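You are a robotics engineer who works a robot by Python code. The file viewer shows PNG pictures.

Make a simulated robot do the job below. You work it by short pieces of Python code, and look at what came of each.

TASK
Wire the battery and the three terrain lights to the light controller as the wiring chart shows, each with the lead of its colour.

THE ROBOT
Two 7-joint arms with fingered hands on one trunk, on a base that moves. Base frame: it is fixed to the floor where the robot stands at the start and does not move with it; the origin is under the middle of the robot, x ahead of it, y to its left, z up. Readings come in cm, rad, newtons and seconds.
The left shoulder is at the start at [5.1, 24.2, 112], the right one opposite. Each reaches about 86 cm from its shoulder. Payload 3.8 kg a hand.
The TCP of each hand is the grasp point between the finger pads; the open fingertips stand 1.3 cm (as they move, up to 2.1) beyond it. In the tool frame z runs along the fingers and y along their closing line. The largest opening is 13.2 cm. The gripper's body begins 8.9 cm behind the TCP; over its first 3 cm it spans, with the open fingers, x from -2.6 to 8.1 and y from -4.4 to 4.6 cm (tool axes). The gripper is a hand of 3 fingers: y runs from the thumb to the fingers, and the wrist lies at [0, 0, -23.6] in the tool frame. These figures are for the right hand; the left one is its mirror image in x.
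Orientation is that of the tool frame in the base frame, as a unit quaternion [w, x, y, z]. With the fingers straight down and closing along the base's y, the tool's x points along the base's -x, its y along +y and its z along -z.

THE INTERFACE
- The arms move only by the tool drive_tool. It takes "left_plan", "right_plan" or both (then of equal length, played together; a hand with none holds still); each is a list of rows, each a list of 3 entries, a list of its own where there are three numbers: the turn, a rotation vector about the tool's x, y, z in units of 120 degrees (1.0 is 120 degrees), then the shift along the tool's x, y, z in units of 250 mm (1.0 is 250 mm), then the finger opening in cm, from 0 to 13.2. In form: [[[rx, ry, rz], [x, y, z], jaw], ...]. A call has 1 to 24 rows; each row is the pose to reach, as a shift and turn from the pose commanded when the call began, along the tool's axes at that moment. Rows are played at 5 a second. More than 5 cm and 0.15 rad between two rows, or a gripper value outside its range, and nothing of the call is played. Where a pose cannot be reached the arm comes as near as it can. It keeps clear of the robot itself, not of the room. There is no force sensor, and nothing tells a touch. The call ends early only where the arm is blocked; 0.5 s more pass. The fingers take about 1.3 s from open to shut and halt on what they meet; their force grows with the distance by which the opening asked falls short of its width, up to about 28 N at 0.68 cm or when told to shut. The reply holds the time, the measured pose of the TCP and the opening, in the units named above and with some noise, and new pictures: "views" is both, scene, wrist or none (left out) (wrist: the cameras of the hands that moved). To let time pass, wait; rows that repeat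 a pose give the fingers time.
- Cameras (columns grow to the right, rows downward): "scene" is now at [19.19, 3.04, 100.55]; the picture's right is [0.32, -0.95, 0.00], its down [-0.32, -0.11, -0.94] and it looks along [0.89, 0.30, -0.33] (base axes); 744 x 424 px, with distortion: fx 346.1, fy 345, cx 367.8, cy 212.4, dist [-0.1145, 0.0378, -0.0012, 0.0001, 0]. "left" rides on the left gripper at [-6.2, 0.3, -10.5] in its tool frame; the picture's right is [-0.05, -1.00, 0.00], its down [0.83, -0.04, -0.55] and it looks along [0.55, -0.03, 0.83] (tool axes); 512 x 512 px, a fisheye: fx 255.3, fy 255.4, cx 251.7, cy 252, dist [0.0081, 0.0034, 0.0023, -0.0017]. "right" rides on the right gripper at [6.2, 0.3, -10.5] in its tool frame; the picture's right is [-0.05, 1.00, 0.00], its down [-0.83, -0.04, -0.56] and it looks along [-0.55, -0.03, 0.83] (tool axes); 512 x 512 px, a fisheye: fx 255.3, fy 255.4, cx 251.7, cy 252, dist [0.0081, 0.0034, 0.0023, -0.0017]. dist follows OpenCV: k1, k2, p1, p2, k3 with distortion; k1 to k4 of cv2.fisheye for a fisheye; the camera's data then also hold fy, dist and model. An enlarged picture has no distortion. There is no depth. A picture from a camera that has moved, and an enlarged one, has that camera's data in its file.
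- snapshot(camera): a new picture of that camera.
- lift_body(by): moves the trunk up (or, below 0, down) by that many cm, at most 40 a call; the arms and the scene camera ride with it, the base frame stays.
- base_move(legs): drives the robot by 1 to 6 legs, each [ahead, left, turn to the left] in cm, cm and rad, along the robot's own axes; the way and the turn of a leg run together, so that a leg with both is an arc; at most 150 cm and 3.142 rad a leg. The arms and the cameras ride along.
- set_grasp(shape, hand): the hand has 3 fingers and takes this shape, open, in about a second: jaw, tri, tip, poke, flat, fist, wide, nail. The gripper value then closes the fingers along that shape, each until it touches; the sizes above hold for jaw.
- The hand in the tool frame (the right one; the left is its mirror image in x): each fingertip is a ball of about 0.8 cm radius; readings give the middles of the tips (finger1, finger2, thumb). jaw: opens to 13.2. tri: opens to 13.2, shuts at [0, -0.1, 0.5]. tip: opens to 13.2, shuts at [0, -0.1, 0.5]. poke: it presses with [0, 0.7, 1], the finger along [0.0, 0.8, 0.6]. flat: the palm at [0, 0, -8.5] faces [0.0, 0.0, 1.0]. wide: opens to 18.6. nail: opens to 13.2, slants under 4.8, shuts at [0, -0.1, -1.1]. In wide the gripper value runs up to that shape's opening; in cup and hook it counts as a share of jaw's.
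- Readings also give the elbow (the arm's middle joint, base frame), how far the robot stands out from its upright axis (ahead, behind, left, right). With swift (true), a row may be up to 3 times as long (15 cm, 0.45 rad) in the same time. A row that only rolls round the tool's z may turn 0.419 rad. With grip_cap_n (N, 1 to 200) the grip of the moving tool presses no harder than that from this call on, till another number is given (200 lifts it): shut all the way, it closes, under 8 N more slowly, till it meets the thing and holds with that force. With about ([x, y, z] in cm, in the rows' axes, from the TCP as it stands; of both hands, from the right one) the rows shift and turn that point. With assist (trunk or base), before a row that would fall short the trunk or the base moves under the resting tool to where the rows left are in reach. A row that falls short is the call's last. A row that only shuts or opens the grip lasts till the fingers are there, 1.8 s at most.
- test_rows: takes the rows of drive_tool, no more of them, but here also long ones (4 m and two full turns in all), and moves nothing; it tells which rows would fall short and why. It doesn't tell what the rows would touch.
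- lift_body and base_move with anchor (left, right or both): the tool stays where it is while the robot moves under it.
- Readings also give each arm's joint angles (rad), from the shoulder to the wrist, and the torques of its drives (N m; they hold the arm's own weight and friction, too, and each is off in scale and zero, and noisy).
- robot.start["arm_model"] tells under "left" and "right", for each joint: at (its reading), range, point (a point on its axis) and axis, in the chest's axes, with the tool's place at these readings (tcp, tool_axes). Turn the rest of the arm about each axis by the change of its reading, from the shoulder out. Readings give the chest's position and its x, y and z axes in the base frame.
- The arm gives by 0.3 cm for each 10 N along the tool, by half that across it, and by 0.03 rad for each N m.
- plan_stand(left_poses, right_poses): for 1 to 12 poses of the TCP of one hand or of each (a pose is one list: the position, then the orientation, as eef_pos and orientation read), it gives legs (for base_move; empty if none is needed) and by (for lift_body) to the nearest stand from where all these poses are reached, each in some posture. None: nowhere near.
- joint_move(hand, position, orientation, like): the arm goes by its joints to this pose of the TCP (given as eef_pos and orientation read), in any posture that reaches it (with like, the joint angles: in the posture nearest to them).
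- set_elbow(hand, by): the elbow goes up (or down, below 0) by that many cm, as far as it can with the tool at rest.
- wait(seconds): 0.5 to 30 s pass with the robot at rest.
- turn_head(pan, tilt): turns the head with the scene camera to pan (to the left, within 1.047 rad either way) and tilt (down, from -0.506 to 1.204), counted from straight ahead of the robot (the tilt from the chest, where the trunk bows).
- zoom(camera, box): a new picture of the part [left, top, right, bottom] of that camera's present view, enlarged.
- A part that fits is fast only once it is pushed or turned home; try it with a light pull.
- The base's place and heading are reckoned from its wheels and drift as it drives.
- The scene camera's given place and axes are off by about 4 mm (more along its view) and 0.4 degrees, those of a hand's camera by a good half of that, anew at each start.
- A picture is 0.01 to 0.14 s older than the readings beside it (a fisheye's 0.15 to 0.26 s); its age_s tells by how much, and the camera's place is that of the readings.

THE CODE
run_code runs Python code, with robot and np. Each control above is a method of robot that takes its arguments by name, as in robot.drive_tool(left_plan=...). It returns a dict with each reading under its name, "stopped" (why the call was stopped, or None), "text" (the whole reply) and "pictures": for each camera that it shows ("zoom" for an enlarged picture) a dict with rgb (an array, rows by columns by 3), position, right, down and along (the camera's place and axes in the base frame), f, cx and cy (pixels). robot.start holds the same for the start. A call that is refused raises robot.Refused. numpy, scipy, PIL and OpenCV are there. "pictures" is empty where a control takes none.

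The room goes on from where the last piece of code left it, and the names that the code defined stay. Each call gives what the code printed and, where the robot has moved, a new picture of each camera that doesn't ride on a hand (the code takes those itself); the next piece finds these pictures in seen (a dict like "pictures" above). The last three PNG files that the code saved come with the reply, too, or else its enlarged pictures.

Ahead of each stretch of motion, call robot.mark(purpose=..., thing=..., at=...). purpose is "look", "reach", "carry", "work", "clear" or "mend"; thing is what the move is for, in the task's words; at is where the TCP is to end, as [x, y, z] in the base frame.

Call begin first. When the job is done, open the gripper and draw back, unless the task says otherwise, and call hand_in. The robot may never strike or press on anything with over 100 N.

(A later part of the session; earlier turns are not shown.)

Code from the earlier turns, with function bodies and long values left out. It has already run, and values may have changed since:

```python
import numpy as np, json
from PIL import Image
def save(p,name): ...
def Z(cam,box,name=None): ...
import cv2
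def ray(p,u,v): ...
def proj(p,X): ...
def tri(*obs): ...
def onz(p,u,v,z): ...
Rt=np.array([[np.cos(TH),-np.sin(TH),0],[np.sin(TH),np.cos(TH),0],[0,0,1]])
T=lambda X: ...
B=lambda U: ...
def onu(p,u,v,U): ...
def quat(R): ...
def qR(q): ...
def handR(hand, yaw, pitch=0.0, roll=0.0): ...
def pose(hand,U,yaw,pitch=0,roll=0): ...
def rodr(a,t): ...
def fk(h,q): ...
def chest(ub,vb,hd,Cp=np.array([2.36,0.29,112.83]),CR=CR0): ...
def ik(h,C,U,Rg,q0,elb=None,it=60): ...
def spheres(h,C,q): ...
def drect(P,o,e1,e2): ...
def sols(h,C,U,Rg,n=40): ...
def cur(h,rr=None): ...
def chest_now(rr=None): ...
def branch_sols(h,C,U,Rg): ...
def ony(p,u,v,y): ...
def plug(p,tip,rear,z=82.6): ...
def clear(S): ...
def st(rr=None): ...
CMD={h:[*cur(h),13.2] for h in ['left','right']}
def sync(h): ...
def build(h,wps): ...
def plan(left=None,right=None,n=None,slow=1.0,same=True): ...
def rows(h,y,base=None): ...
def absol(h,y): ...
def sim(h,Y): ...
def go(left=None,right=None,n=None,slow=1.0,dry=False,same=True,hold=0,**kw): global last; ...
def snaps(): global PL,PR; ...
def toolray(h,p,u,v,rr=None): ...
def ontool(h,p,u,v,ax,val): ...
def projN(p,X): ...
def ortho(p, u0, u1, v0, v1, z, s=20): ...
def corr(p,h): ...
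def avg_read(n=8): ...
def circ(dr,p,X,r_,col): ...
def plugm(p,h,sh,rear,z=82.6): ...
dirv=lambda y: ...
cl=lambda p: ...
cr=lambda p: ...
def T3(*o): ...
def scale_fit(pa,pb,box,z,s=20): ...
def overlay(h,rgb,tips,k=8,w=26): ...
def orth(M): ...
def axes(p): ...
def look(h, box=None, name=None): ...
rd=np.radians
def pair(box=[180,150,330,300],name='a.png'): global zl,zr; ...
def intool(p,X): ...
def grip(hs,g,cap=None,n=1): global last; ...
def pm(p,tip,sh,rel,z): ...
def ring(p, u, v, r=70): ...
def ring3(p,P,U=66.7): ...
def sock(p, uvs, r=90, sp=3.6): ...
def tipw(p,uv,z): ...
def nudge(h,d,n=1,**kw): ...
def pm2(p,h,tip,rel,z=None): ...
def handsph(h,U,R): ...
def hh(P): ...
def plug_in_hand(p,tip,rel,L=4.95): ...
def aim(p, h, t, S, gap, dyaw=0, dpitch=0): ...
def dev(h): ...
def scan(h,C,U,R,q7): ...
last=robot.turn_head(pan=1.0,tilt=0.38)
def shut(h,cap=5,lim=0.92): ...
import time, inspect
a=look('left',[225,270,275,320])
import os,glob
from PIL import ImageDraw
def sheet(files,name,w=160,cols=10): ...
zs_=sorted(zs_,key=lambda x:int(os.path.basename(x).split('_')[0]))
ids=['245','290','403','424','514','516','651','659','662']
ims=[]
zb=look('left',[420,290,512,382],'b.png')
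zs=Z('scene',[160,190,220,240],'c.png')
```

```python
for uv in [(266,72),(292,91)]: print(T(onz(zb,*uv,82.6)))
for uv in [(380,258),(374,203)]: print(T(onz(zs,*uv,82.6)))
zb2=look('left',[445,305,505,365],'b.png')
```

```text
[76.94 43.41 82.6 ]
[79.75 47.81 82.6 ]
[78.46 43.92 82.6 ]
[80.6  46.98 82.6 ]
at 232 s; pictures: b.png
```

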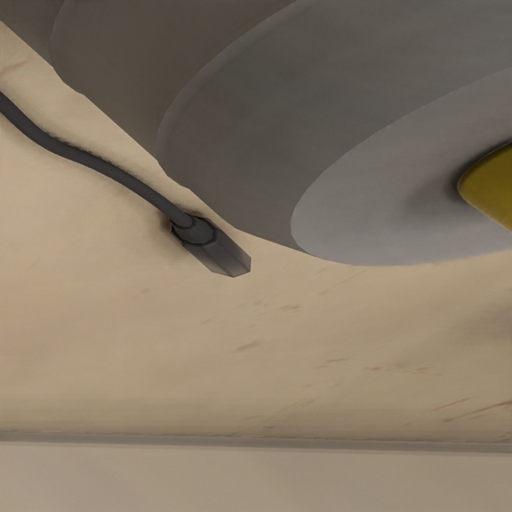

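```python
a_=T(onz(zb2,184,221,82.6)); b_=T(onz(zb2,229,259,82.6)); print(a_,b_,np.degrees(np.arctan2(*(b_-a_)[[1,0]])))
print(T(tri((zb2,184,221),(zs,380,258))[0]),tri((zb2,184,221),(zs,380,258))[1])
yB=rd(56); gB=np.array([77.2,43.5,82.6])+1.5*dirv(yB)
U0=CMD['left'][0].copy()
W=[(U0+[0.3,0,4.5],CMD['left'][1],2.3),(np.array([65.5,19,96.]),handR('left',rd(8)),2.4),(np.array([74.5,30,97.]),handR('left',rd(33)),2.4),(np.array([77.8,42.5,92.]),handR('left',rd(53)),2.4),(np.array([gB[0],gB[1],86.5]),handR('left',yB),2.4),(np.array([gB[0],gB[1],81.5]),handR('left',yB),2.4)]
P=go(left=W,dry=True)
C=chest_now()
q=np.array(last['left_joint angles'])
for U,R,g in P['left']:
    q,e=ik('left',C,U,R,q); S,pts=spheres('left',C,q); print(U.round(1),round(e,4),q.round(2),pts[3].round(0),clear(S))
```

```text
[77.   43.75 82.6 ] [79.03 46.71 82.6 ] 55.557249151055174
[90.98 63.02 73.8 ] [0.26, 0.26]
rows 14
sim left err 0.0002 {'chart': 21.7, 'card': 12.8, 'mast': 4.8, 'wall': 14.0} q [ 0.89  1.7  -1.68  1.01  2.36 -0.93 -0.92] elb [ 55.  35. 121.]
every row is in reach
left fingertips at the last pose, as now bent (base frame): [[69.9, 55.3, 82.7], [71.2, 57.3, 82.6], [68.7, 57.2, 82.8]]
[63.7 16.4 87.8] 0.0 [ 1.06  1.98 -1.45  2.33  1.5  -0.96 -0.52] [ 49.  36. 129.] {'chart': 21.7, 'card': 31.0, 'mast': 4.8, 'wall': 28.3}
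[64.  16.6 91. ] 0.0001 [ 1.11  2.04 -1.41  2.34  1.61 -1.03 -0.57] [ 48.  37. 130.] {'chart': 21.7, 'card': 32.3, 'mast': 6.1, 'wall': 28.0}
[64.8 17.9 94.8] 0.0001 [ 1.17  2.12 -1.36  2.31  1.74 -1.11 -0.6 ] [ 46.  37. 131.] {'chart': 21.7, 'card': 33.6, 'mast': 9.0, 'wall': 27.2}
[66.1 19.8 96.2] 0.0 [ 1.18  2.15 -1.35  2.24  1.8  -1.14 -0.61] [ 45.  37. 132.] {'chart': 21.7, 'card': 33.4, 'mast': 11.0, 'wall': 25.9}
[68.7 22.5 96.6] 0.0001 [ 1.18  2.14 -1.36  2.11  1.84 -1.16 -0.62] [ 45.  37. 131.] {'chart': 21.7, 'card': 31.9, 'mast': 12.9, 'wall': 23.4}
[71.8 25.9 96.9] 0.0001 [ 1.17  2.11 -1.38  1.94  1.88 -1.18 -0.63] [ 46.  37. 131.] {'chart': 21.7, 'card': 29.6, 'mast': 15.2, 'wall': 20.2}
[74.3 29.5 97. ] 0.0001 [ 1.16  2.07 -1.4   1.77  1.93 -1.2  -0.65] [ 47.  37. 130.] {'chart': 21.7, 'card': 26.3, 'mast': 17.5, 'wall': 17.7}
[75.7 33.4 96.5] 0.0001 [ 1.14  2.05 -1.43  1.62  1.97 -1.2  -0.68] [ 48.  37. 130.] {'chart': 21.7, 'card': 22.8, 'mast': 20.3, 'wall': 16.3}
[76.8 37.6 95.1] 0.0002 [ 1.11  2.01 -1.49  1.46  2.03 -1.17 -0.72] [ 49.  37. 129.] {'chart': 21.7, 'card': 19.0, 'mast': 23.3, 'wall': 15.2}
[77.6 41.1 93.2] 0.0 [ 1.08  1.95 -1.54  1.3   2.11 -1.14 -0.77] [ 50.  36. 128.] {'chart': 21.7, 'card': 15.9, 'mast': 26.0, 'wall': 14.4}
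[77.9 43.3 90.9] 0.0002 [ 1.04  1.89 -1.59  1.19  2.18 -1.1  -0.81] [ 52.  36. 127.] {'chart': 21.8, 'card': 14.2, 'mast': 27.5, 'wall': 14.1}
[78.  44.7 87.4] 0.0 [ 0.98  1.82 -1.64  1.1   2.27 -1.04 -0.86] [ 53.  35. 125.] {'chart': 21.8, 'card': 13.0, 'mast': 28.5, 'wall': 14.0}
[78.  44.7 84.3] 0.0001 [ 0.93  1.76 -1.67  1.06  2.32 -0.98 -0.89] [ 54.  35. 123.] {'chart': 21.8, 'card': 12.8, 'mast': 28.6, 'wall': 14.0}
[78.  44.7 81.5] 0.0001 [ 0.89  1.7  -1.68  1.01  2.36 -0.93 -0.92] [ 55.  35. 121.] {'chart': 21.9, 'card': 13.1, 'mast': 28.6, 'wall': 14.0}
at 232 s; pictures: scene
```

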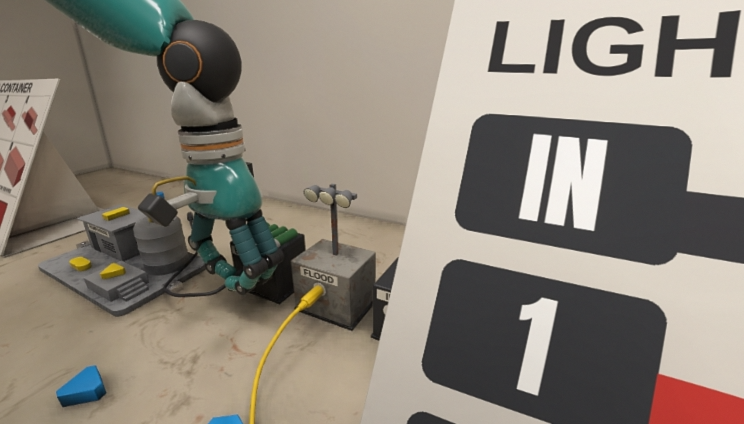

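```python
robot.mark(purpose="clear",thing="black lead plug in BATTERY",at=list(B(U0+[0.1,0,4.5])))
nudge('left',[0.3,0,0],n=1)
grip(['left'],2.3,200)
print(last['left_finger_gap'])
U0=CMD['left'][0].copy()
robot.mark(purpose="reach",thing="other plug of the black lead",at=list(B(np.array([gB[0],gB[1],81.5]))))
W=[(U0+[-0.3,0,4.5],CMD['left'][1],2.4),(np.array([64.3,18.5,95.5]),handR('left',rd(8)),2.4),(np.array([74.5,29.5,97.]),handR('left',rd(33)),2.4),(np.array([77.8,42.5,92.]),handR('left',rd(53)),2.4),(np.array([gB[0],gB[1],85.5]),handR('left',yB),2.4)]
go(left=W,slow=1.15)
st()
time.sleep(0.4); zl=look('left',[180,150,330,300],'zl.png'); f=look('left',None,'full.png')
```

```text
2.25
t 236.3 stopped None chest [ 22.  -11.2 118. ]
left [78.06 44.64 85.59] yaw 55.9 z [ 0.006 -0.004 -1.   ] gap 2.33 q [ 1.01  1.78 -1.73  1.07  2.32 -0.99 -0.89] elb [ 54.  35. 124.] {'chart': 21.8, 'card': 12.8, 'mast': 28.6, 'wall': 14.0}
    tips [[-1.13, 2.0, -1.01], [1.15, 1.97, -1.05], [0.09, -2.16, -1.26]]
right [ 42.75 -48.81 115.73] yaw -44.2 z [ 0.  0. -1.] gap 3.8 q [ 2.55  1.51 -1.96  2.1   2.19 -1.54 -0.3 ] elb [ 16. -61. 139.] {'chart': 17.2, 'card': 102.4, 'mast': 39.2, 'wall': 49.2}
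    tips [[1.21, 2.77, -1.02], [-1.28, 2.78, -1.0], [-0.07, -2.83, -1.21]]
at 236 s; pictures: scene, zl.png, full.png
```

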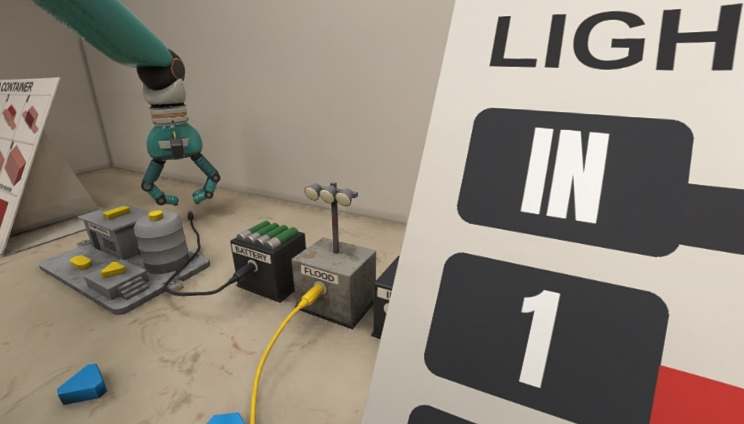

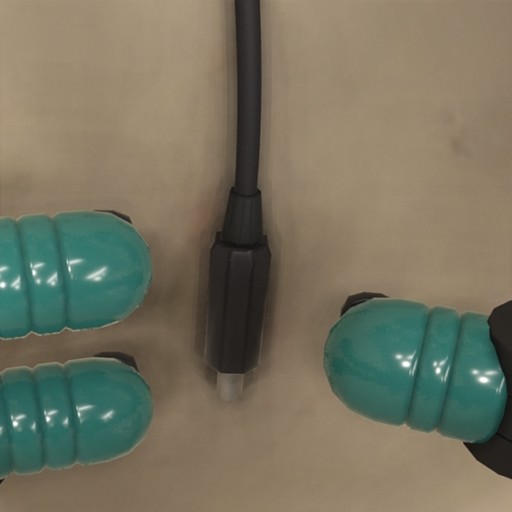

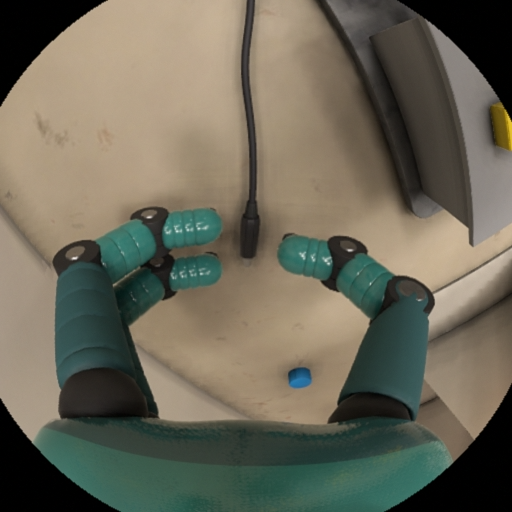

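```python
g,y=pm2(zl,'left',(230,396),(246,193),82.6)
print('CMD',CMD['left'][0])
ims=[]
for i in ['599','603','606','610','614','618']:
    x=[y_ for y_ in zs_ if os.path.basename(y_).startswith(i)]
    if x: ims.append(np.array(Image.open(x[0]).convert('RGB')))
    else: print('no',i)
while len(ims)%3: ims.append(np.zeros_like(ims[0]))
Image.fromarray(np.vstack([np.hstack(ims[i:i+3]) for i in range(0,len(ims),3)])).save('a.png')
```

```text
left relief [77.56 44.24 82.6 ] yaw 54.7 len 4.51 grasp [78.39 45.24 82.6 ]
CMD [78.03878936 44.74355636 85.5       ]
at 236 s; pictures: a.png
```

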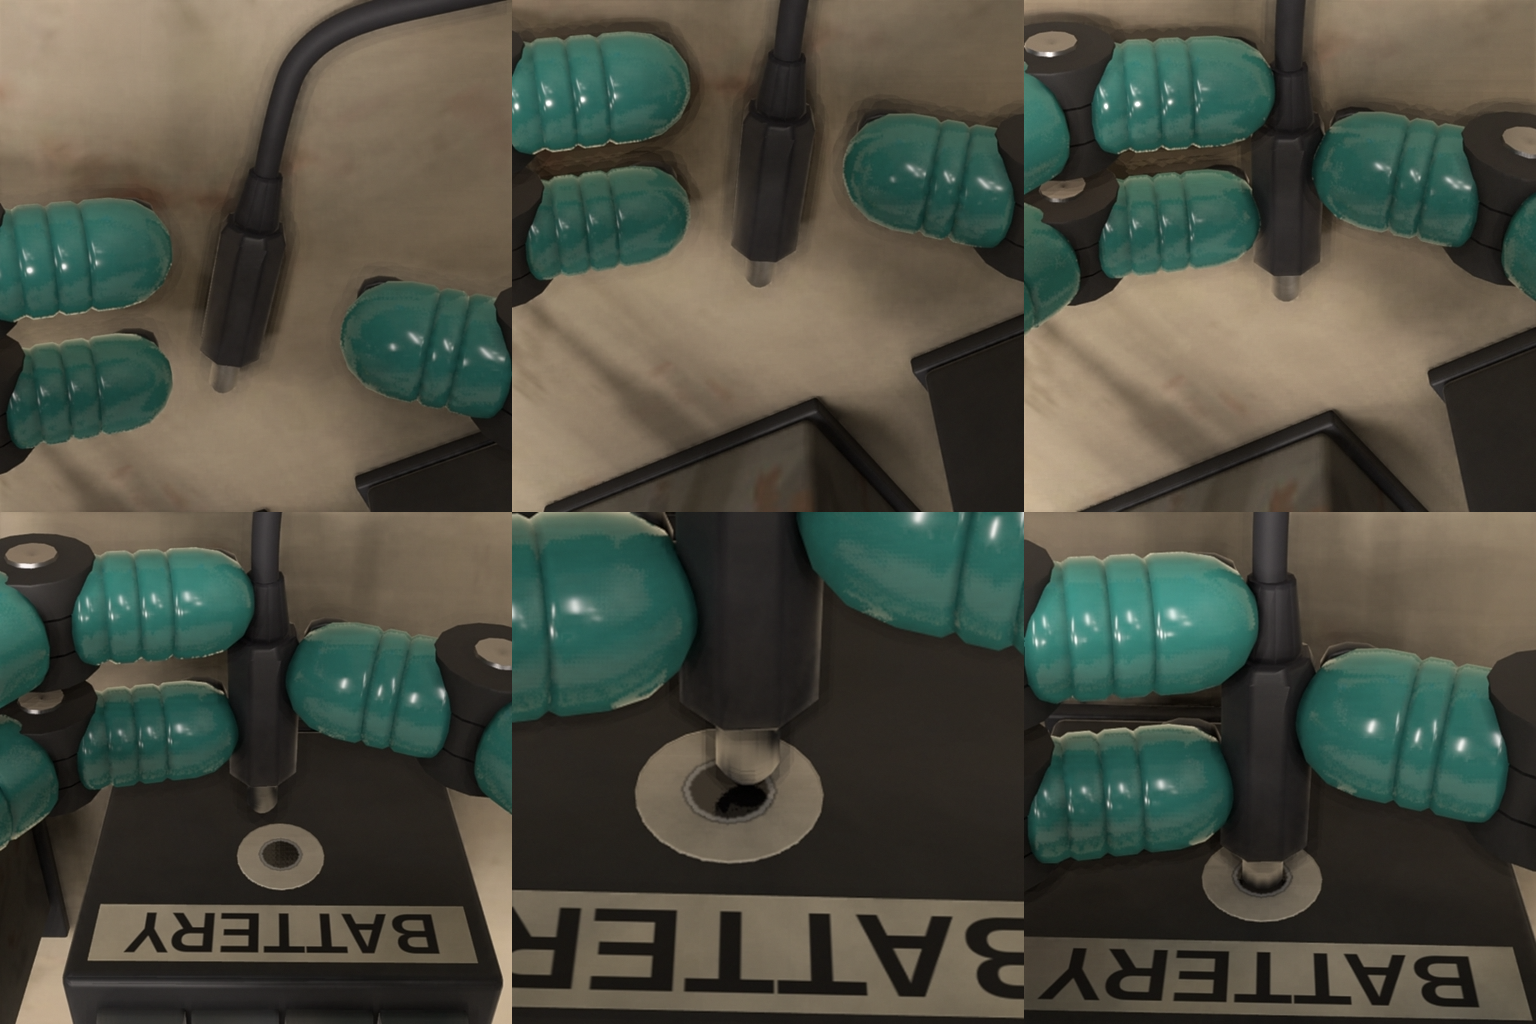

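```python
g2=g+0.15*dirv(y)
go(left=[(np.array([g2[0],g2[1],83.0]),handR('left',y),2.3),(np.array([g2[0],g2[1],81.5]),handR('left',y),2.2)],n=5)
dev('left'); print(last['left_fingertips'], last['left_joint torques'])
time.sleep(0.4); zl=look('left',[170,200,330,360],'zl.png')
```

```text
left pos dev [0.2  0.03 0.29] rot dev deg (u,v,z) [-0.12 -0.3   0.13] hand pitch 0.1 yaw 54.8 wrist [-0.19, 0.12, -0.09] gap 2.33
[[-1.17, 1.83, -1.08], [1.15, 1.97, -1.05], [0.0, -2.03, -1.28]] [4.78, 12.34, 2.46, -3.44, -0.19, 0.12, -0.09]
at 238 s; pictures: scene, zl.png
```

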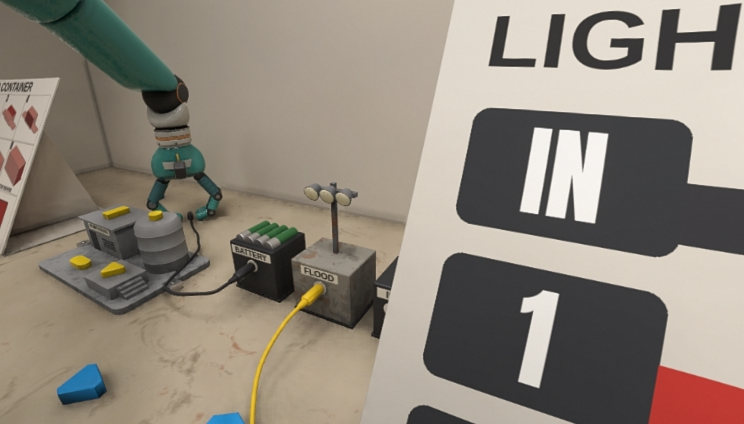

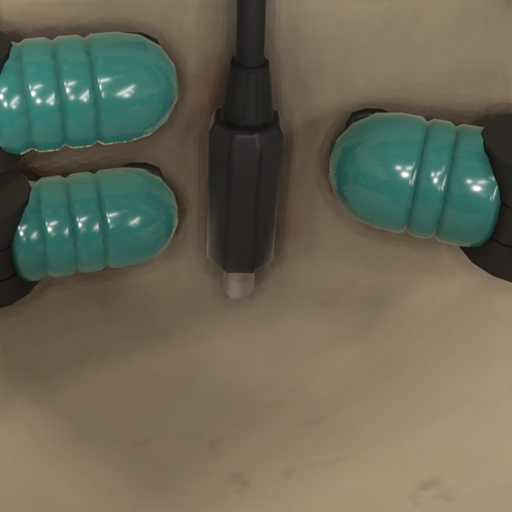

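```python
shut('left')
dev('left'); print(last['left_fingertips'])
time.sleep(0.4); zl=look('left',[170,200,330,360],'zl.png')
```

```text
gap 1.2
gap 0.71
left pos dev [0.2  0.02 0.25] rot dev deg (u,v,z) [-0.12 -0.3   0.13] hand pitch 0.1 yaw 54.8 wrist [-0.14, -0.12, -0.06] gap 0.71
[[-1.26, 0.92, -1.07], [1.19, 0.98, -1.09], [-0.02, -1.46, -1.3]]
at 239 s; pictures: scene, zl.png
```

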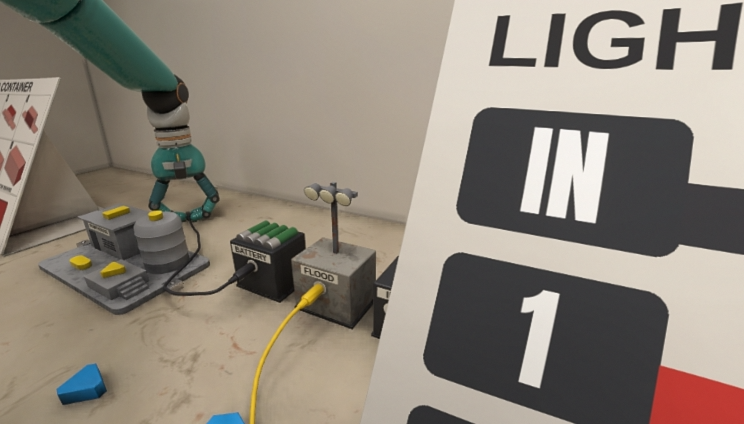

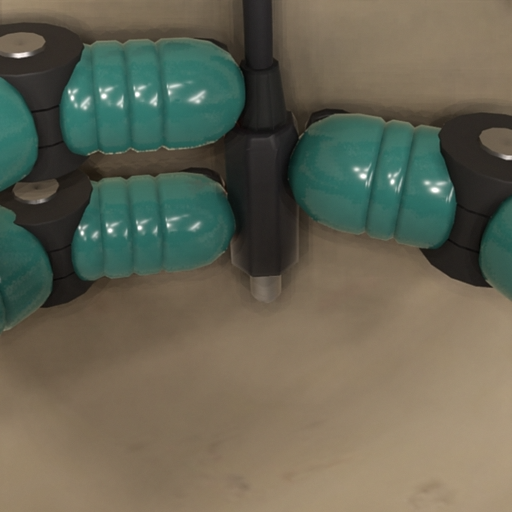

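```python
f=look('left',None); 
im=Image.fromarray(f['rgb']).crop((40,180,470,430)).resize((1290,750),Image.LANCZOS); im.save('a.png')
def tipx(p,uv,x):
    o,d=ray(p,*uv); o=p['R'].T@(Rt.T@o-p['U']); d=p['R'].T@Rt.T@d; return (o+d*(x-o[0])/d[0]).round(2)
zs=Z('scene',[130,160,240,230],'b.png')
```

```text
at 239 s; pictures: a.png, b.png
```

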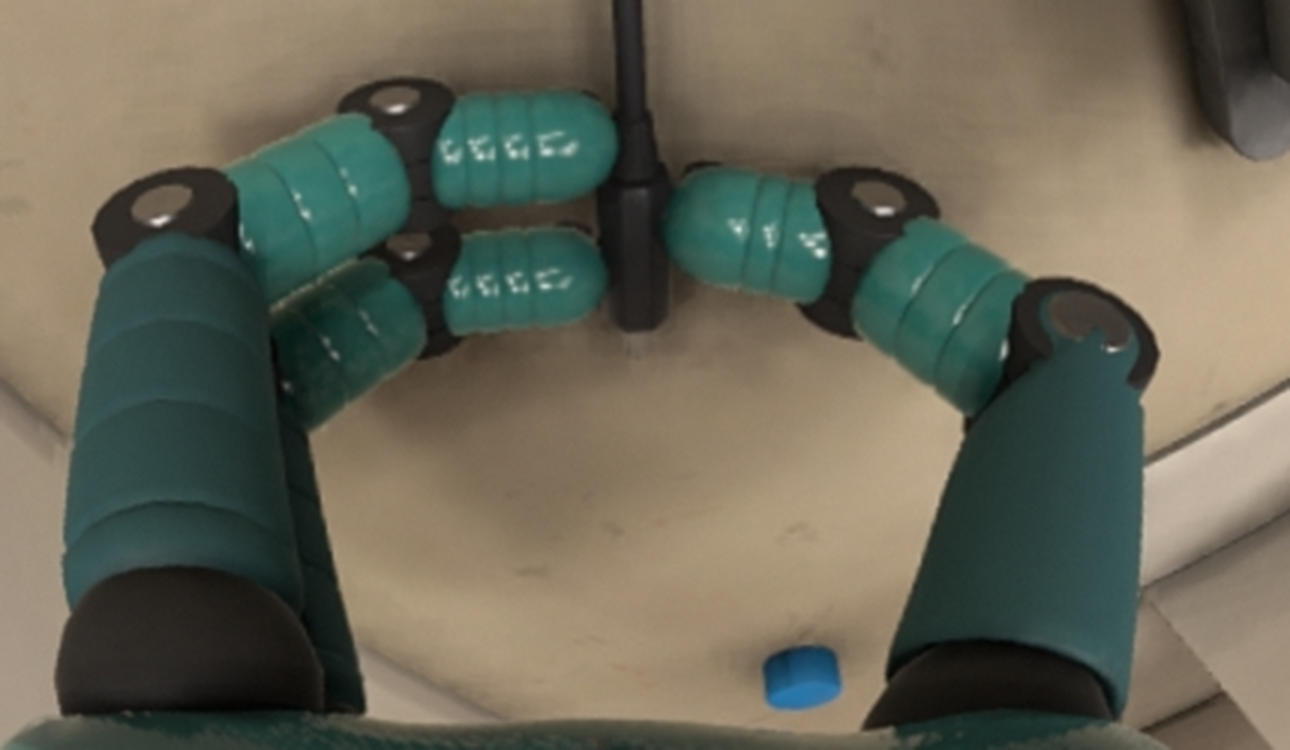

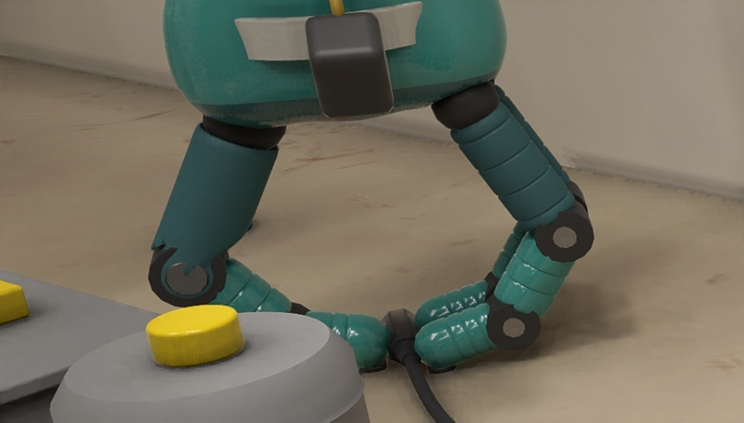

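```python
px=lambda a,b:(40+a/3,180+b/3)
print('hand cam: f1 k1',tipx(f,px(395,100),-2.1),'f1 k2',tipx(f,px(162,203),-2.2),'th k1',tipx(f,px(876,197),-0.95),'th k2',tipx(f,px(1088,316),-1.1))
Um,Rm=cur('left')
def tx(uv,x):
    o,d=ray(zs,*uv); o=Rm.T@(Rt.T@o-Um); d=Rm.T@Rt.T@d; return (o+d*(x-o[0])/d[0]).round(2)
print('scene: f1 k1',tx((514,328),-2.1),'f1 k2',tx((565,237),-2.2),'th k2',tx((186,276),-1.1),'plug',tx((402,345),-1.0), 'k1 bottom',tx((514,351),-2.1),'thk2 bottom',tx((186,307),-1.1),'nail',tx((440,372),-1.2))
```

```text
hand cam: f1 k1 [-2.1   3.04 -1.88] f1 k2 [-2.2   4.94 -4.6 ] th k1 [-0.95 -3.4  -1.84] th k2 [-1.1  -5.44 -4.52]
scene: f1 k1 [-2.1   3.6  -1.64] f1 k2 [-2.2   5.56 -4.44] th k2 [-1.1  -4.9  -4.66] plug [-1.    0.33 -1.3 ] k1 bottom [-2.1   3.47 -0.86] thk2 bottom [-1.1  -5.1  -3.69] nail [-1.2   1.23 -0.25]
at 239 s; pictures: none, as the robot has not moved
```

```python
RI=handR('left',0,0,rd(-19)); tB=np.array([3.05,-0.2,-1.0]); SI=np.array([66.5,-1.7,86.1])
UI=SI-[1.4,0,0]-RI@tB; print(UI)
robot.mark(purpose="carry",thing="black lead plug to socket IN",at=list(B(UI)))
U0=CMD['left'][0].copy(); R0=CMD['left'][1]
go(left=[(U0+[0,0,3.2],R0,0)],n=4)
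print(last['left_finger_gap'])
if last['left_finger_gap']>0.5:
    W=[(np.array([80.5,38.,89.]),handR('left',rd(40)),0),(np.array([79.,28.,97.]),handR('left',rd(15)),0),(np.array([70.,23.5,104.]),handR('left',rd(0)),0),(np.array([62.,16.,104.]),handR('left',rd(0),0,rd(-6)),0)]
    go(left=W,slow=1.4)
st(); dev('left')
time.sleep(0.4); f=look('left',None,'full.png'); zl=look('left',[170,200,330,360],'zl.png')
```

```text
[62.05       -2.21467187 85.21959506]
0.65
t 243.9 stopped None chest [ 21.9 -11.2 118. ]
left [ 62.01  16.15 104.09] yaw -0.0 z [ 0.001 -0.106 -0.994] gap 0.64 q [ 1.52  2.29 -1.36  2.36  2.   -1.35 -0.76] elb [ 40.  39. 131.] {'chart': 21.7, 'card': 36.5, 'mast': 17.2, 'wall': 30.1}
    tips [[-1.26, 0.92, -1.07], [1.19, 0.98, -1.09], [-0.02, -1.46, -1.3]]
right [ 42.78 -48.83 115.7 ] yaw -44.2 z [-0.002  0.001 -1.   ] gap 3.8 q [ 2.54  1.5  -1.97  2.09  2.19 -1.53 -0.3 ] elb [ 16. -61. 139.] {'chart': 17.1, 'card': 102.4, 'mast': 39.1, 'wall': 49.1}
    tips [[1.21, 2.77, -1.02], [-1.28, 2.78, -1.0], [-0.07, -2.83, -1.21]]
left pos dev [0.01 0.15 0.09] rot dev deg (u,v,z) [-0.1  -0.08 -0.03] hand pitch 0.1 yaw -0.0 wrist [0.03, 0.14, -0.13] gap 0.64
at 244 s; pictures: scene, full.png, zl.png
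```

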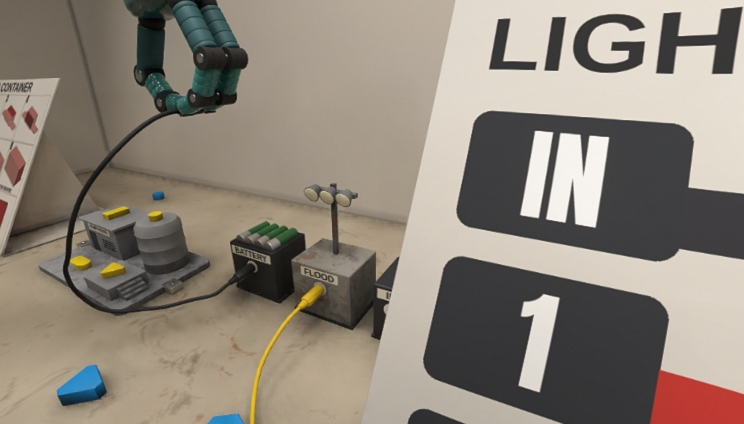

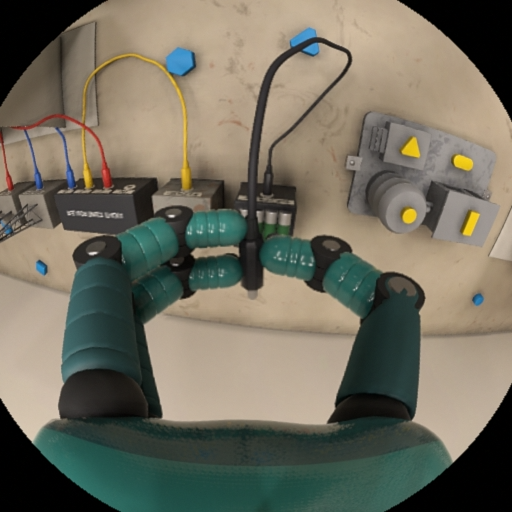

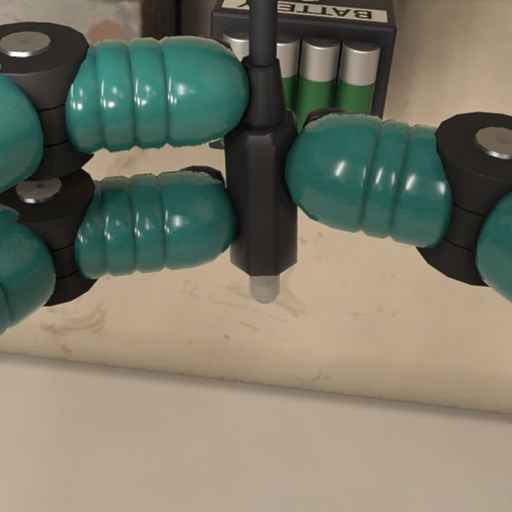

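```python
W=[(np.array([60.8,6.,99.5]),handR('left',0,0,rd(-13)),0),(np.array([60.6,-1.0,91.]),RI,0),(UI+[-0.7,0,0.9],RI,0),(UI,RI,0)]
go(left=W,slow=1.5)
st(); dev('left')
time.sleep(0.4); f=look('left',None,'full.png'); zl=look('left',[170,200,330,360],'zl.png')
```

```text
t 246.4 stopped None chest [ 22.  -11.3 117.9]
left [62.08 -2.32 85.55] yaw -0.2 z [-0.004 -0.334 -0.943] gap 0.64 q [ 1.23  1.61 -1.57  2.38  1.3  -0.74 -0.04] elb [ 59.  31. 123.] {'chart': 10.6, 'card': 27.8, 'mast': 2.7, 'wall': 30.0}
    tips [[-1.26, 0.92, -1.07], [1.19, 0.98, -1.09], [-0.02, -1.46, -1.3]]
right [ 42.8  -48.79 115.73] yaw -44.2 z [-0.001 -0.002 -1.   ] gap 3.8 q [ 2.56  1.51 -1.96  2.1   2.2  -1.54 -0.3 ] elb [ 16. -61. 139.] {'chart': 17.2, 'card': 102.4, 'mast': 39.2, 'wall': 49.2}
    tips [[1.21, 2.77, -1.02], [-1.28, 2.78, -1.0], [-0.07, -2.83, -1.21]]
left pos dev [ 0.03 -0.11  0.33] rot dev deg (u,v,z) [-0.52  0.16 -0.17] hand pitch -0.2 yaw -0.2 wrist [-0.13, 0.29, -0.07] gap 0.64
at 246 s; pictures: scene, full.png, zl.png
```

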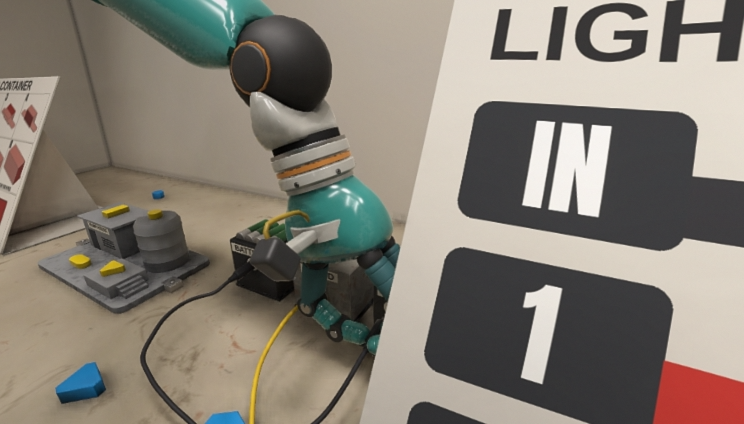

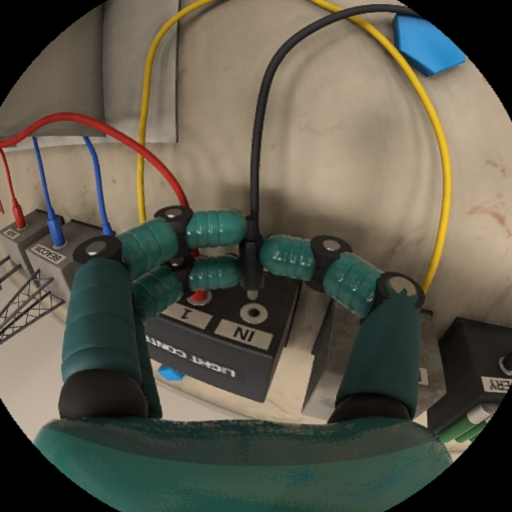

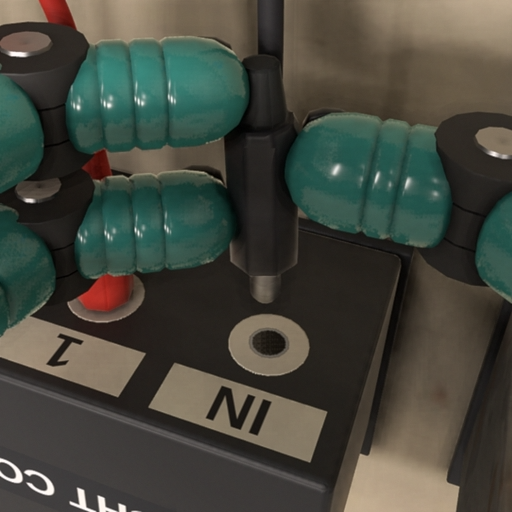

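```python
S1=sock(zl,[(268,344)],r=60); print(S1, intool(zl,S1))
z2=look('left',[215,255,295,335],'a.png')
print(z2['f'],z2['cx'],z2['cy'])
for zt in (-1.3,-1.0,-0.7): print(zt,tipw(zl,(265,295),zt))
```

```text
[(np.float64(0.79), 90, 0.005)]
[66.837 -1.637 85.374] [ 4.78 -0.51 -0.35]
1557.7 234.3 -18.1
-1.3 (array([ 2.592, -0.32 , -1.3  ]), array([64.647, -1.488, 86.333]))
-1.0 (array([ 2.88 , -0.337, -1.   ]), array([64.934, -1.573, 86.045]))
-0.7 (array([ 3.168, -0.354, -0.7  ]), array([65.221, -1.659, 85.756]))
at 246 s; pictures: a.png
```

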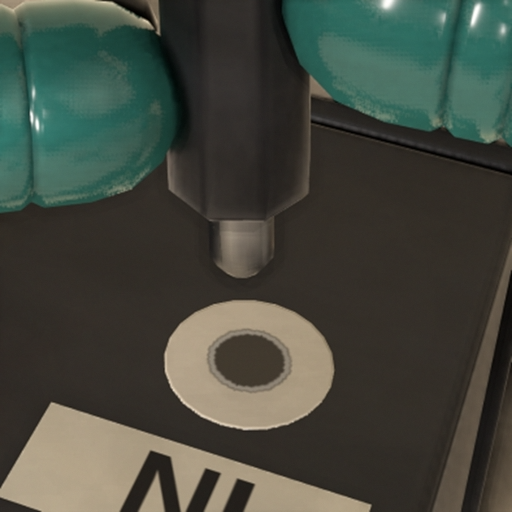

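```python
def atdepth(p,uv,D):
    o,d=ray(p,*uv); X=o+d*D/(d@p['along']); return intool(p,T(X)), T(X)
print('f665',a['f'],a['cx'],a['cy'])
im=np.hstack([cv2.resize(z2['rgb'][130:330,140:340],(800,800),interpolation=cv2.INTER_CUBIC),cv2.resize(a['rgb'][150:350,160:360],(800,800),interpolation=cv2.INTER_CUBIC)])
im=np.clip(im.astype(float)*1.5,0,255).astype(np.uint8); Image.fromarray(im).save('a.png')
Sa=sock(a,[(260,230)],r=150); print('bat ring',Sa,intool(a,Sa))
S2=sock(z2,[(249,364)],r=125); print('IN ring',S2,intool(z2,S2))
for w in (1.10,1.13):
    print(w,'bat front',atdepth(a,(262.5,238),a['f']*w/169)[0],'now front',atdepth(z2,(238.5,191),z2['f']*w/141)[0])
```

```text
f665 1910.0 268.7 -72.9
[(np.float64(0.737), 55, 0.003)]
bat ring [67.382 16.604 85.992] [ 2.5  -0.19 -1.02]
[(np.float64(0.787), 89, 0.004)]
IN ring [66.879 -1.647 85.33 ] [ 4.83 -0.51 -0.31]
1.1 bat front [ 2.35 -0.2  -1.27] now front [ 1.87 -0.26 -1.28]
1.13 bat front [ 2.58 -0.22 -1.02] now front [ 2.09 -0.27 -1.03]
at 246 s; pictures: a.png
```

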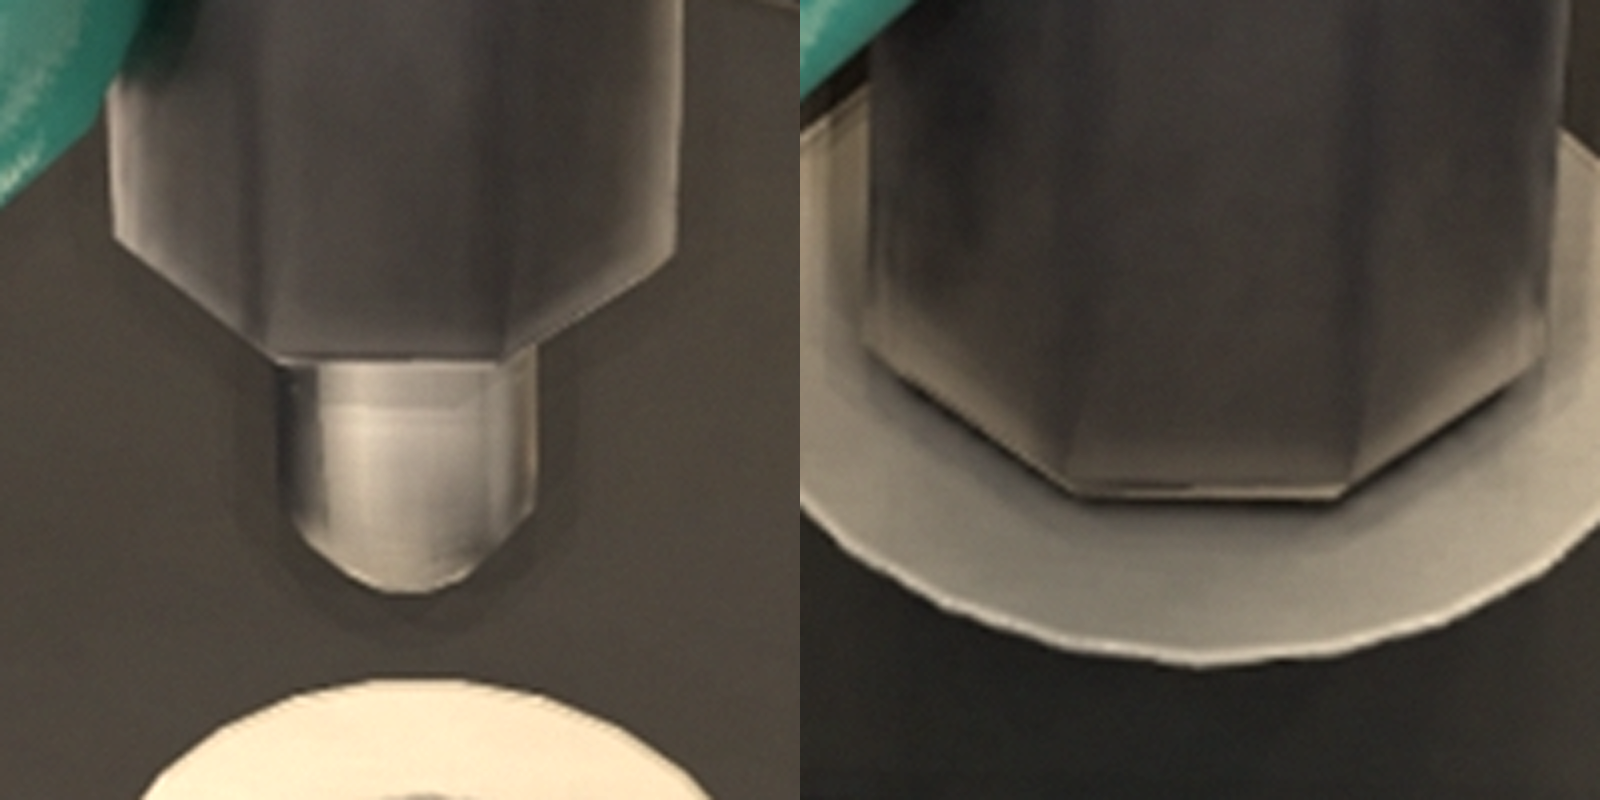

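```python
S3=sock(zl,[(268,344),(106,295)],r=60); print(S3,intool(zl,S3))
for uv in [(268,344),(106,295)]:
    print(ring3(zl,ring(zl,*uv,60)))
print(T(onz(zl,395,452,82.05)))
```

```text
k 1.0444 1.0312
[(np.float64(0.79), 90, 0.005), (np.float64(0.742), 53, 0.024)]
[67.081 -1.698 85.157] [ 5.03 -0.52 -0.13]
(array([66.7  , -1.602, 85.497]), np.float64(0.79), 90, 0.005)
(array([66.7  , -5.093, 85.535]), np.float64(0.742), 53, 0.024)
[73.22  1.2  82.05]
at 246 s; pictures: none, as the robot has not moved
```

```python
tB=np.array([2.98,-0.32,-1.0]); Sx=(S1+S2)/2+[0,0,0.08]
U,R=aim(z2,'left',tB,Sx,0.35)
go(left=[(U,R,0)],n=3); dev('left')
time.sleep(0.4); z2=look('left',[215,255,295,335],'a.png')
```

```text
left move [ 1.47 -0.05 -0.62]
left pos dev [-0.05 -0.08  0.21] rot dev deg (u,v,z) [-0.52  0.18 -0.06] hand pitch -0.2 yaw -0.1 wrist [-0.28, 0.31, -0.03] gap 0.65
at 247 s; pictures: scene, a.png
```

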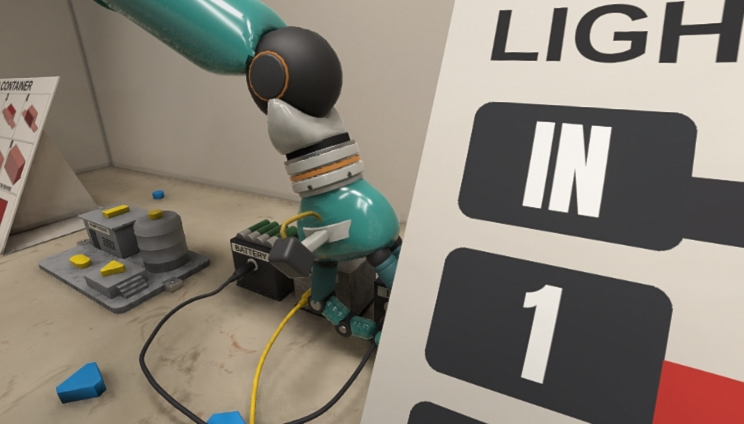

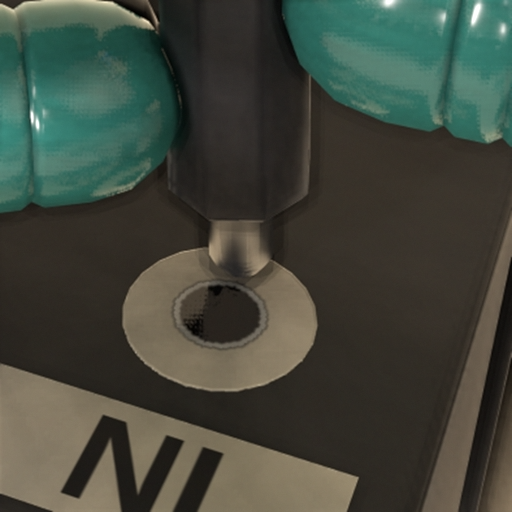

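```python
S4=sock(z2,[(220,316)],r=135); print(S4,intool(z2,S4))
print('tip',tipw(z2,(241,262),-1.0), 'front',atdepth(z2,(238.75,191.25),z2['f']*1.105/140.5)[0])
for x in (2.98,3.2,3.45): 
    print(x,proj(z2,B(z2['U']+z2['R']@np.array([x,-0.32,-1.0]))).round(1))
```

```text
[(np.float64(0.806), 75, 0.004)]
[66.63  -1.646 85.867] [ 3.1  -0.16 -1.41]
tip (array([ 2.894, -0.333, -1.   ]), array([66.42 , -1.623, 85.428])) front [ 1.93 -0.26 -1.21]
2.98 [239.  269.6]
3.2 [237.6 288.6]
3.45 [236.1 309.8]
at 247 s; pictures: none, as the robot has not moved
```

```python
r_=robot.snapshot(camera='left'); print({k:v for k,v in r_['pictures']['left'].items() if k!='rgb'}); print([k for k in r_.keys()]); print(r_.get('time'))
z3=look('left',[215,255,295,335],'a.png')
S5=sock(z3,[(220,316)],r=135); print(S5,intool(z3,S5))
time.sleep(1.0)
z3=look('left',[215,255,295,335])
S5=sock(z3,[(220,316)],r=135); print(S5,intool(z3,S5))
r_=robot.snapshot(camera='left'); print(r_['text'][:600])
```

```text
{'position': array([56.43, 10.05, 94.69]), 'right': array([-0.2011,  0.9212, -0.333 ]), 'down': array([0.7847, 0.355 , 0.5082]), 'along': array([ 0.5864, -0.159 , -0.7943]), 'f': 255.3, 'cx': 251.7, 'cy': 252.0, 'fy': 255.4, 'dist': array([ 0.0081,  0.0034,  0.0023, -0.0017]), 'model': 'fisheye', 'age_s': 0.223}
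['stopped', 'text', 'taken', 'pictures']
None
[(np.float64(0.806), 77, 0.004)]
[66.63  -1.645 85.866] [ 3.1  -0.17 -1.41]
[(np.float64(0.806), 75, 0.004)]
[66.63  -1.645 85.866] [ 3.1  -0.17 -1.41]
taken
at 247 s; pictures: a.png
```

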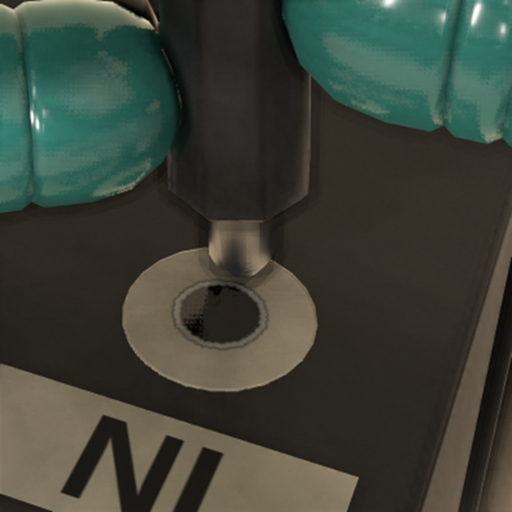

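```python
last=robot.wait(seconds=0.5); dev('left')
z3=look('left',[215,255,295,335],'a.png')
S5=sock(z3,[(220,314)],r=135); print(S5,intool(z3,S5))
```

```text
left pos dev [-0.04 -0.08  0.2 ] rot dev deg (u,v,z) [-0.64  0.08 -0.04] hand pitch -0.1 yaw -0.0 wrist [-0.35, 0.18, -0.06] gap 0.65
[(np.float64(0.817), 74, 0.004)]
[66.505 -1.6   85.969] [ 2.98 -0.17 -1.51]
at 248 s; pictures: scene, a.png
```

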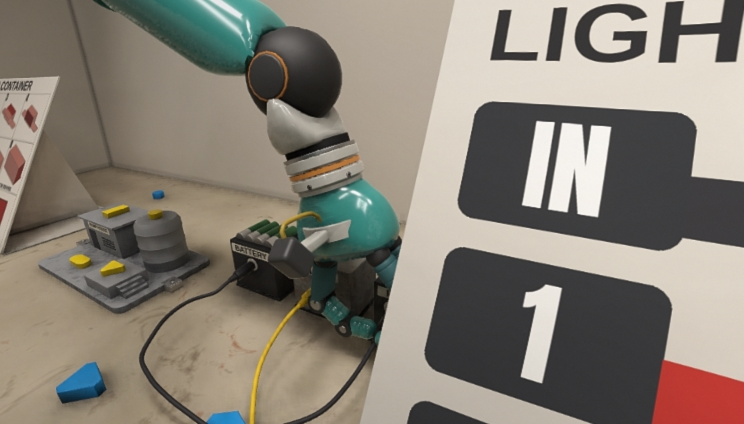

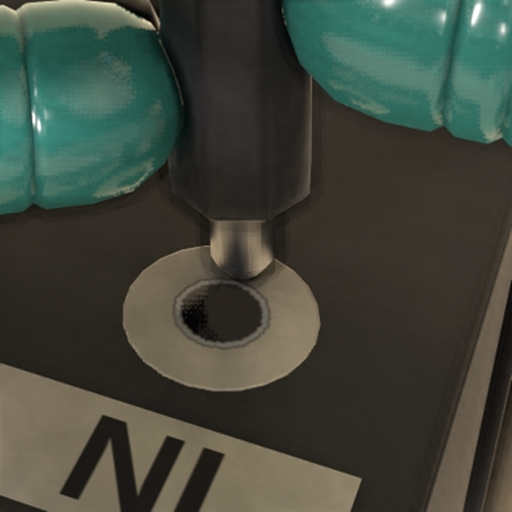

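```python
U0=CMD['left'][0].copy()
go(left=[(U0+[-0.25,0.0,0.15],),(U0+[-0.25,0.03,0.62],)],n=2,hold=2); dev('left')
z3=look('left',[215,255,295,335],'a.png')
S5=sock(z3,[(240,300)],r=135); print(S5,intool(z3,S5))
```

```text
left pos dev [ 0.05 -0.03  0.14] rot dev deg (u,v,z) [-0.38  0.15 -0.18] hand pitch -0.1 yaw -0.2 wrist [0.02, 0.32, -0.12] gap 0.64
[(np.float64(0.829), 75, 0.004)]
[66.364 -1.552 86.043] [ 3.09 -0.38 -1.01]
at 249 s; pictures: scene, a.png
```

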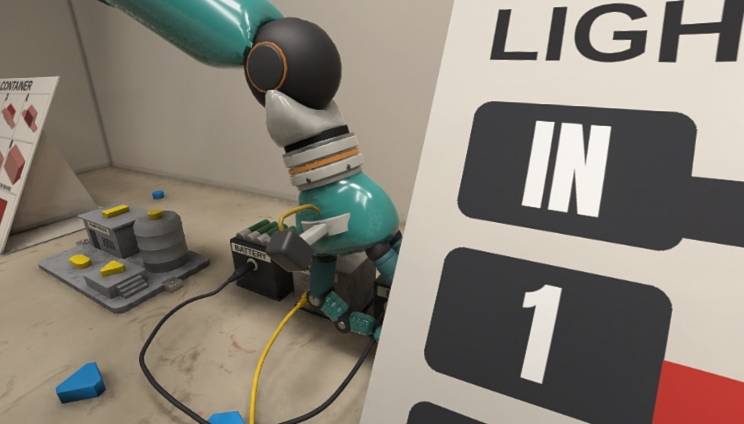

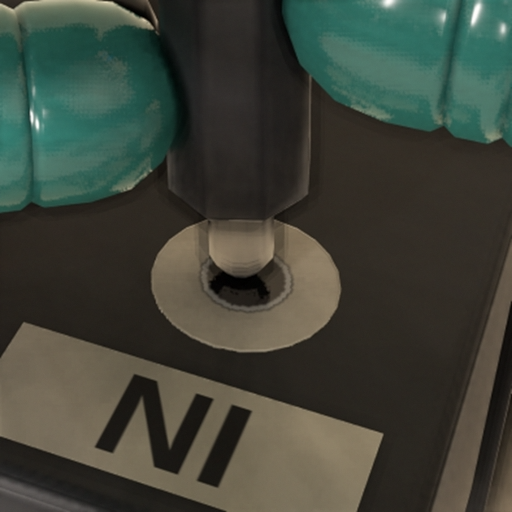

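```python
robot.mark(purpose="work",thing="black lead plug in socket IN",at=list(B(CMD['left'][0]+[1.3,0.05,0])))
U0=CMD['left'][0].copy()
go(left=[(U0+[0.2,0.05,0.0],),(U0+[0.85,0.05,0.0],)],n=3,hold=1); dev('left')
z3=look('left',[215,255,295,335]); zl=look('left',[190,200,320,330])
Image.fromarray(np.hstack([z3['rgb'],zl['rgb']])).save('a.png')
```

```text
left pos dev [-0.27  0.09  0.21] rot dev deg (u,v,z) [-0.52  0.14 -0.28] hand pitch -0.1 yaw -0.3 wrist [-0.87, 0.05, -0.06] gap 0.61
at 250 s; pictures: scene, a.png
```

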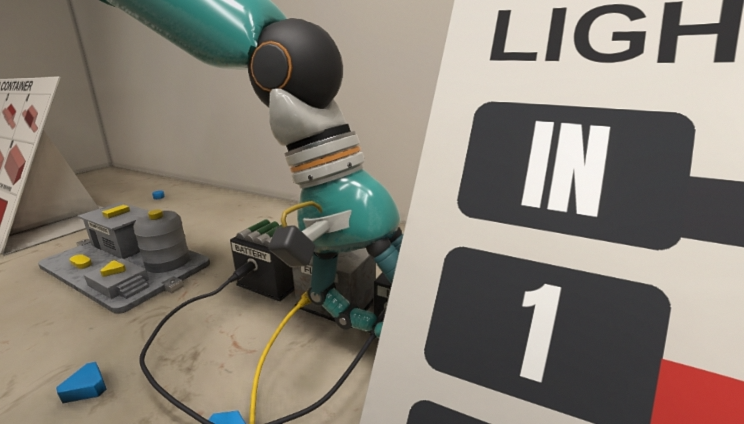

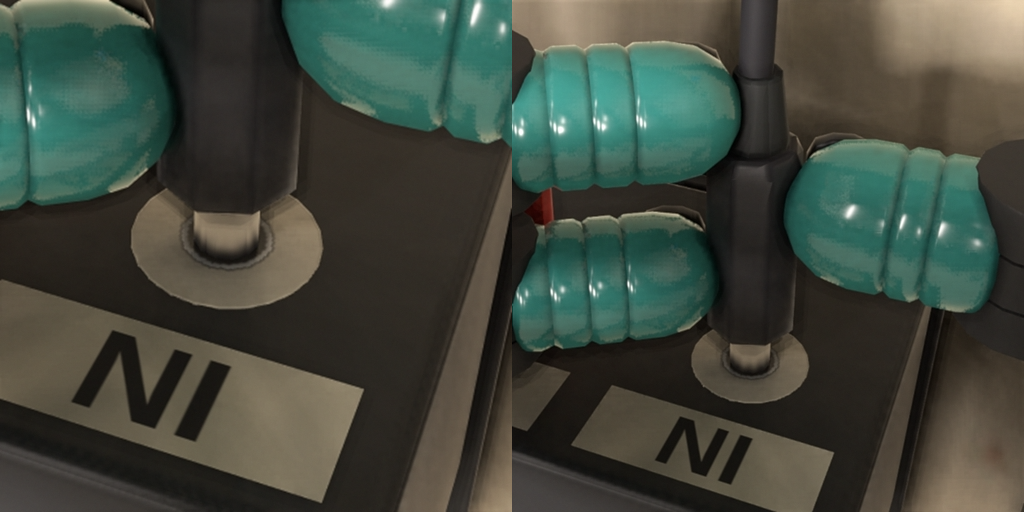

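```python
S6=sock(z3,[(227,246)],r=135); print(S6,intool(z3,S6))
im=np.hstack([cv2.resize(z3['rgb'][130:330,130:330],(800,800),interpolation=cv2.INTER_CUBIC),cv2.resize(zl['rgb'][30:230,150:350],(800,800),interpolation=cv2.INTER_CUBIC)])
im=np.clip(im.astype(float)*1.5,0,255).astype(np.uint8); Image.fromarray(im).save('a.png')
print(last['left_fingertips'])
```

```text
[(np.float64(0.784), 58, 0.003)]
[66.879 -1.714 85.974] [ 2.75 -0.2  -0.88]
[[-1.26, 0.92, -1.07], [1.19, 0.98, -1.09], [-0.02, -1.46, -1.3]]
at 250 s; pictures: a.png
```

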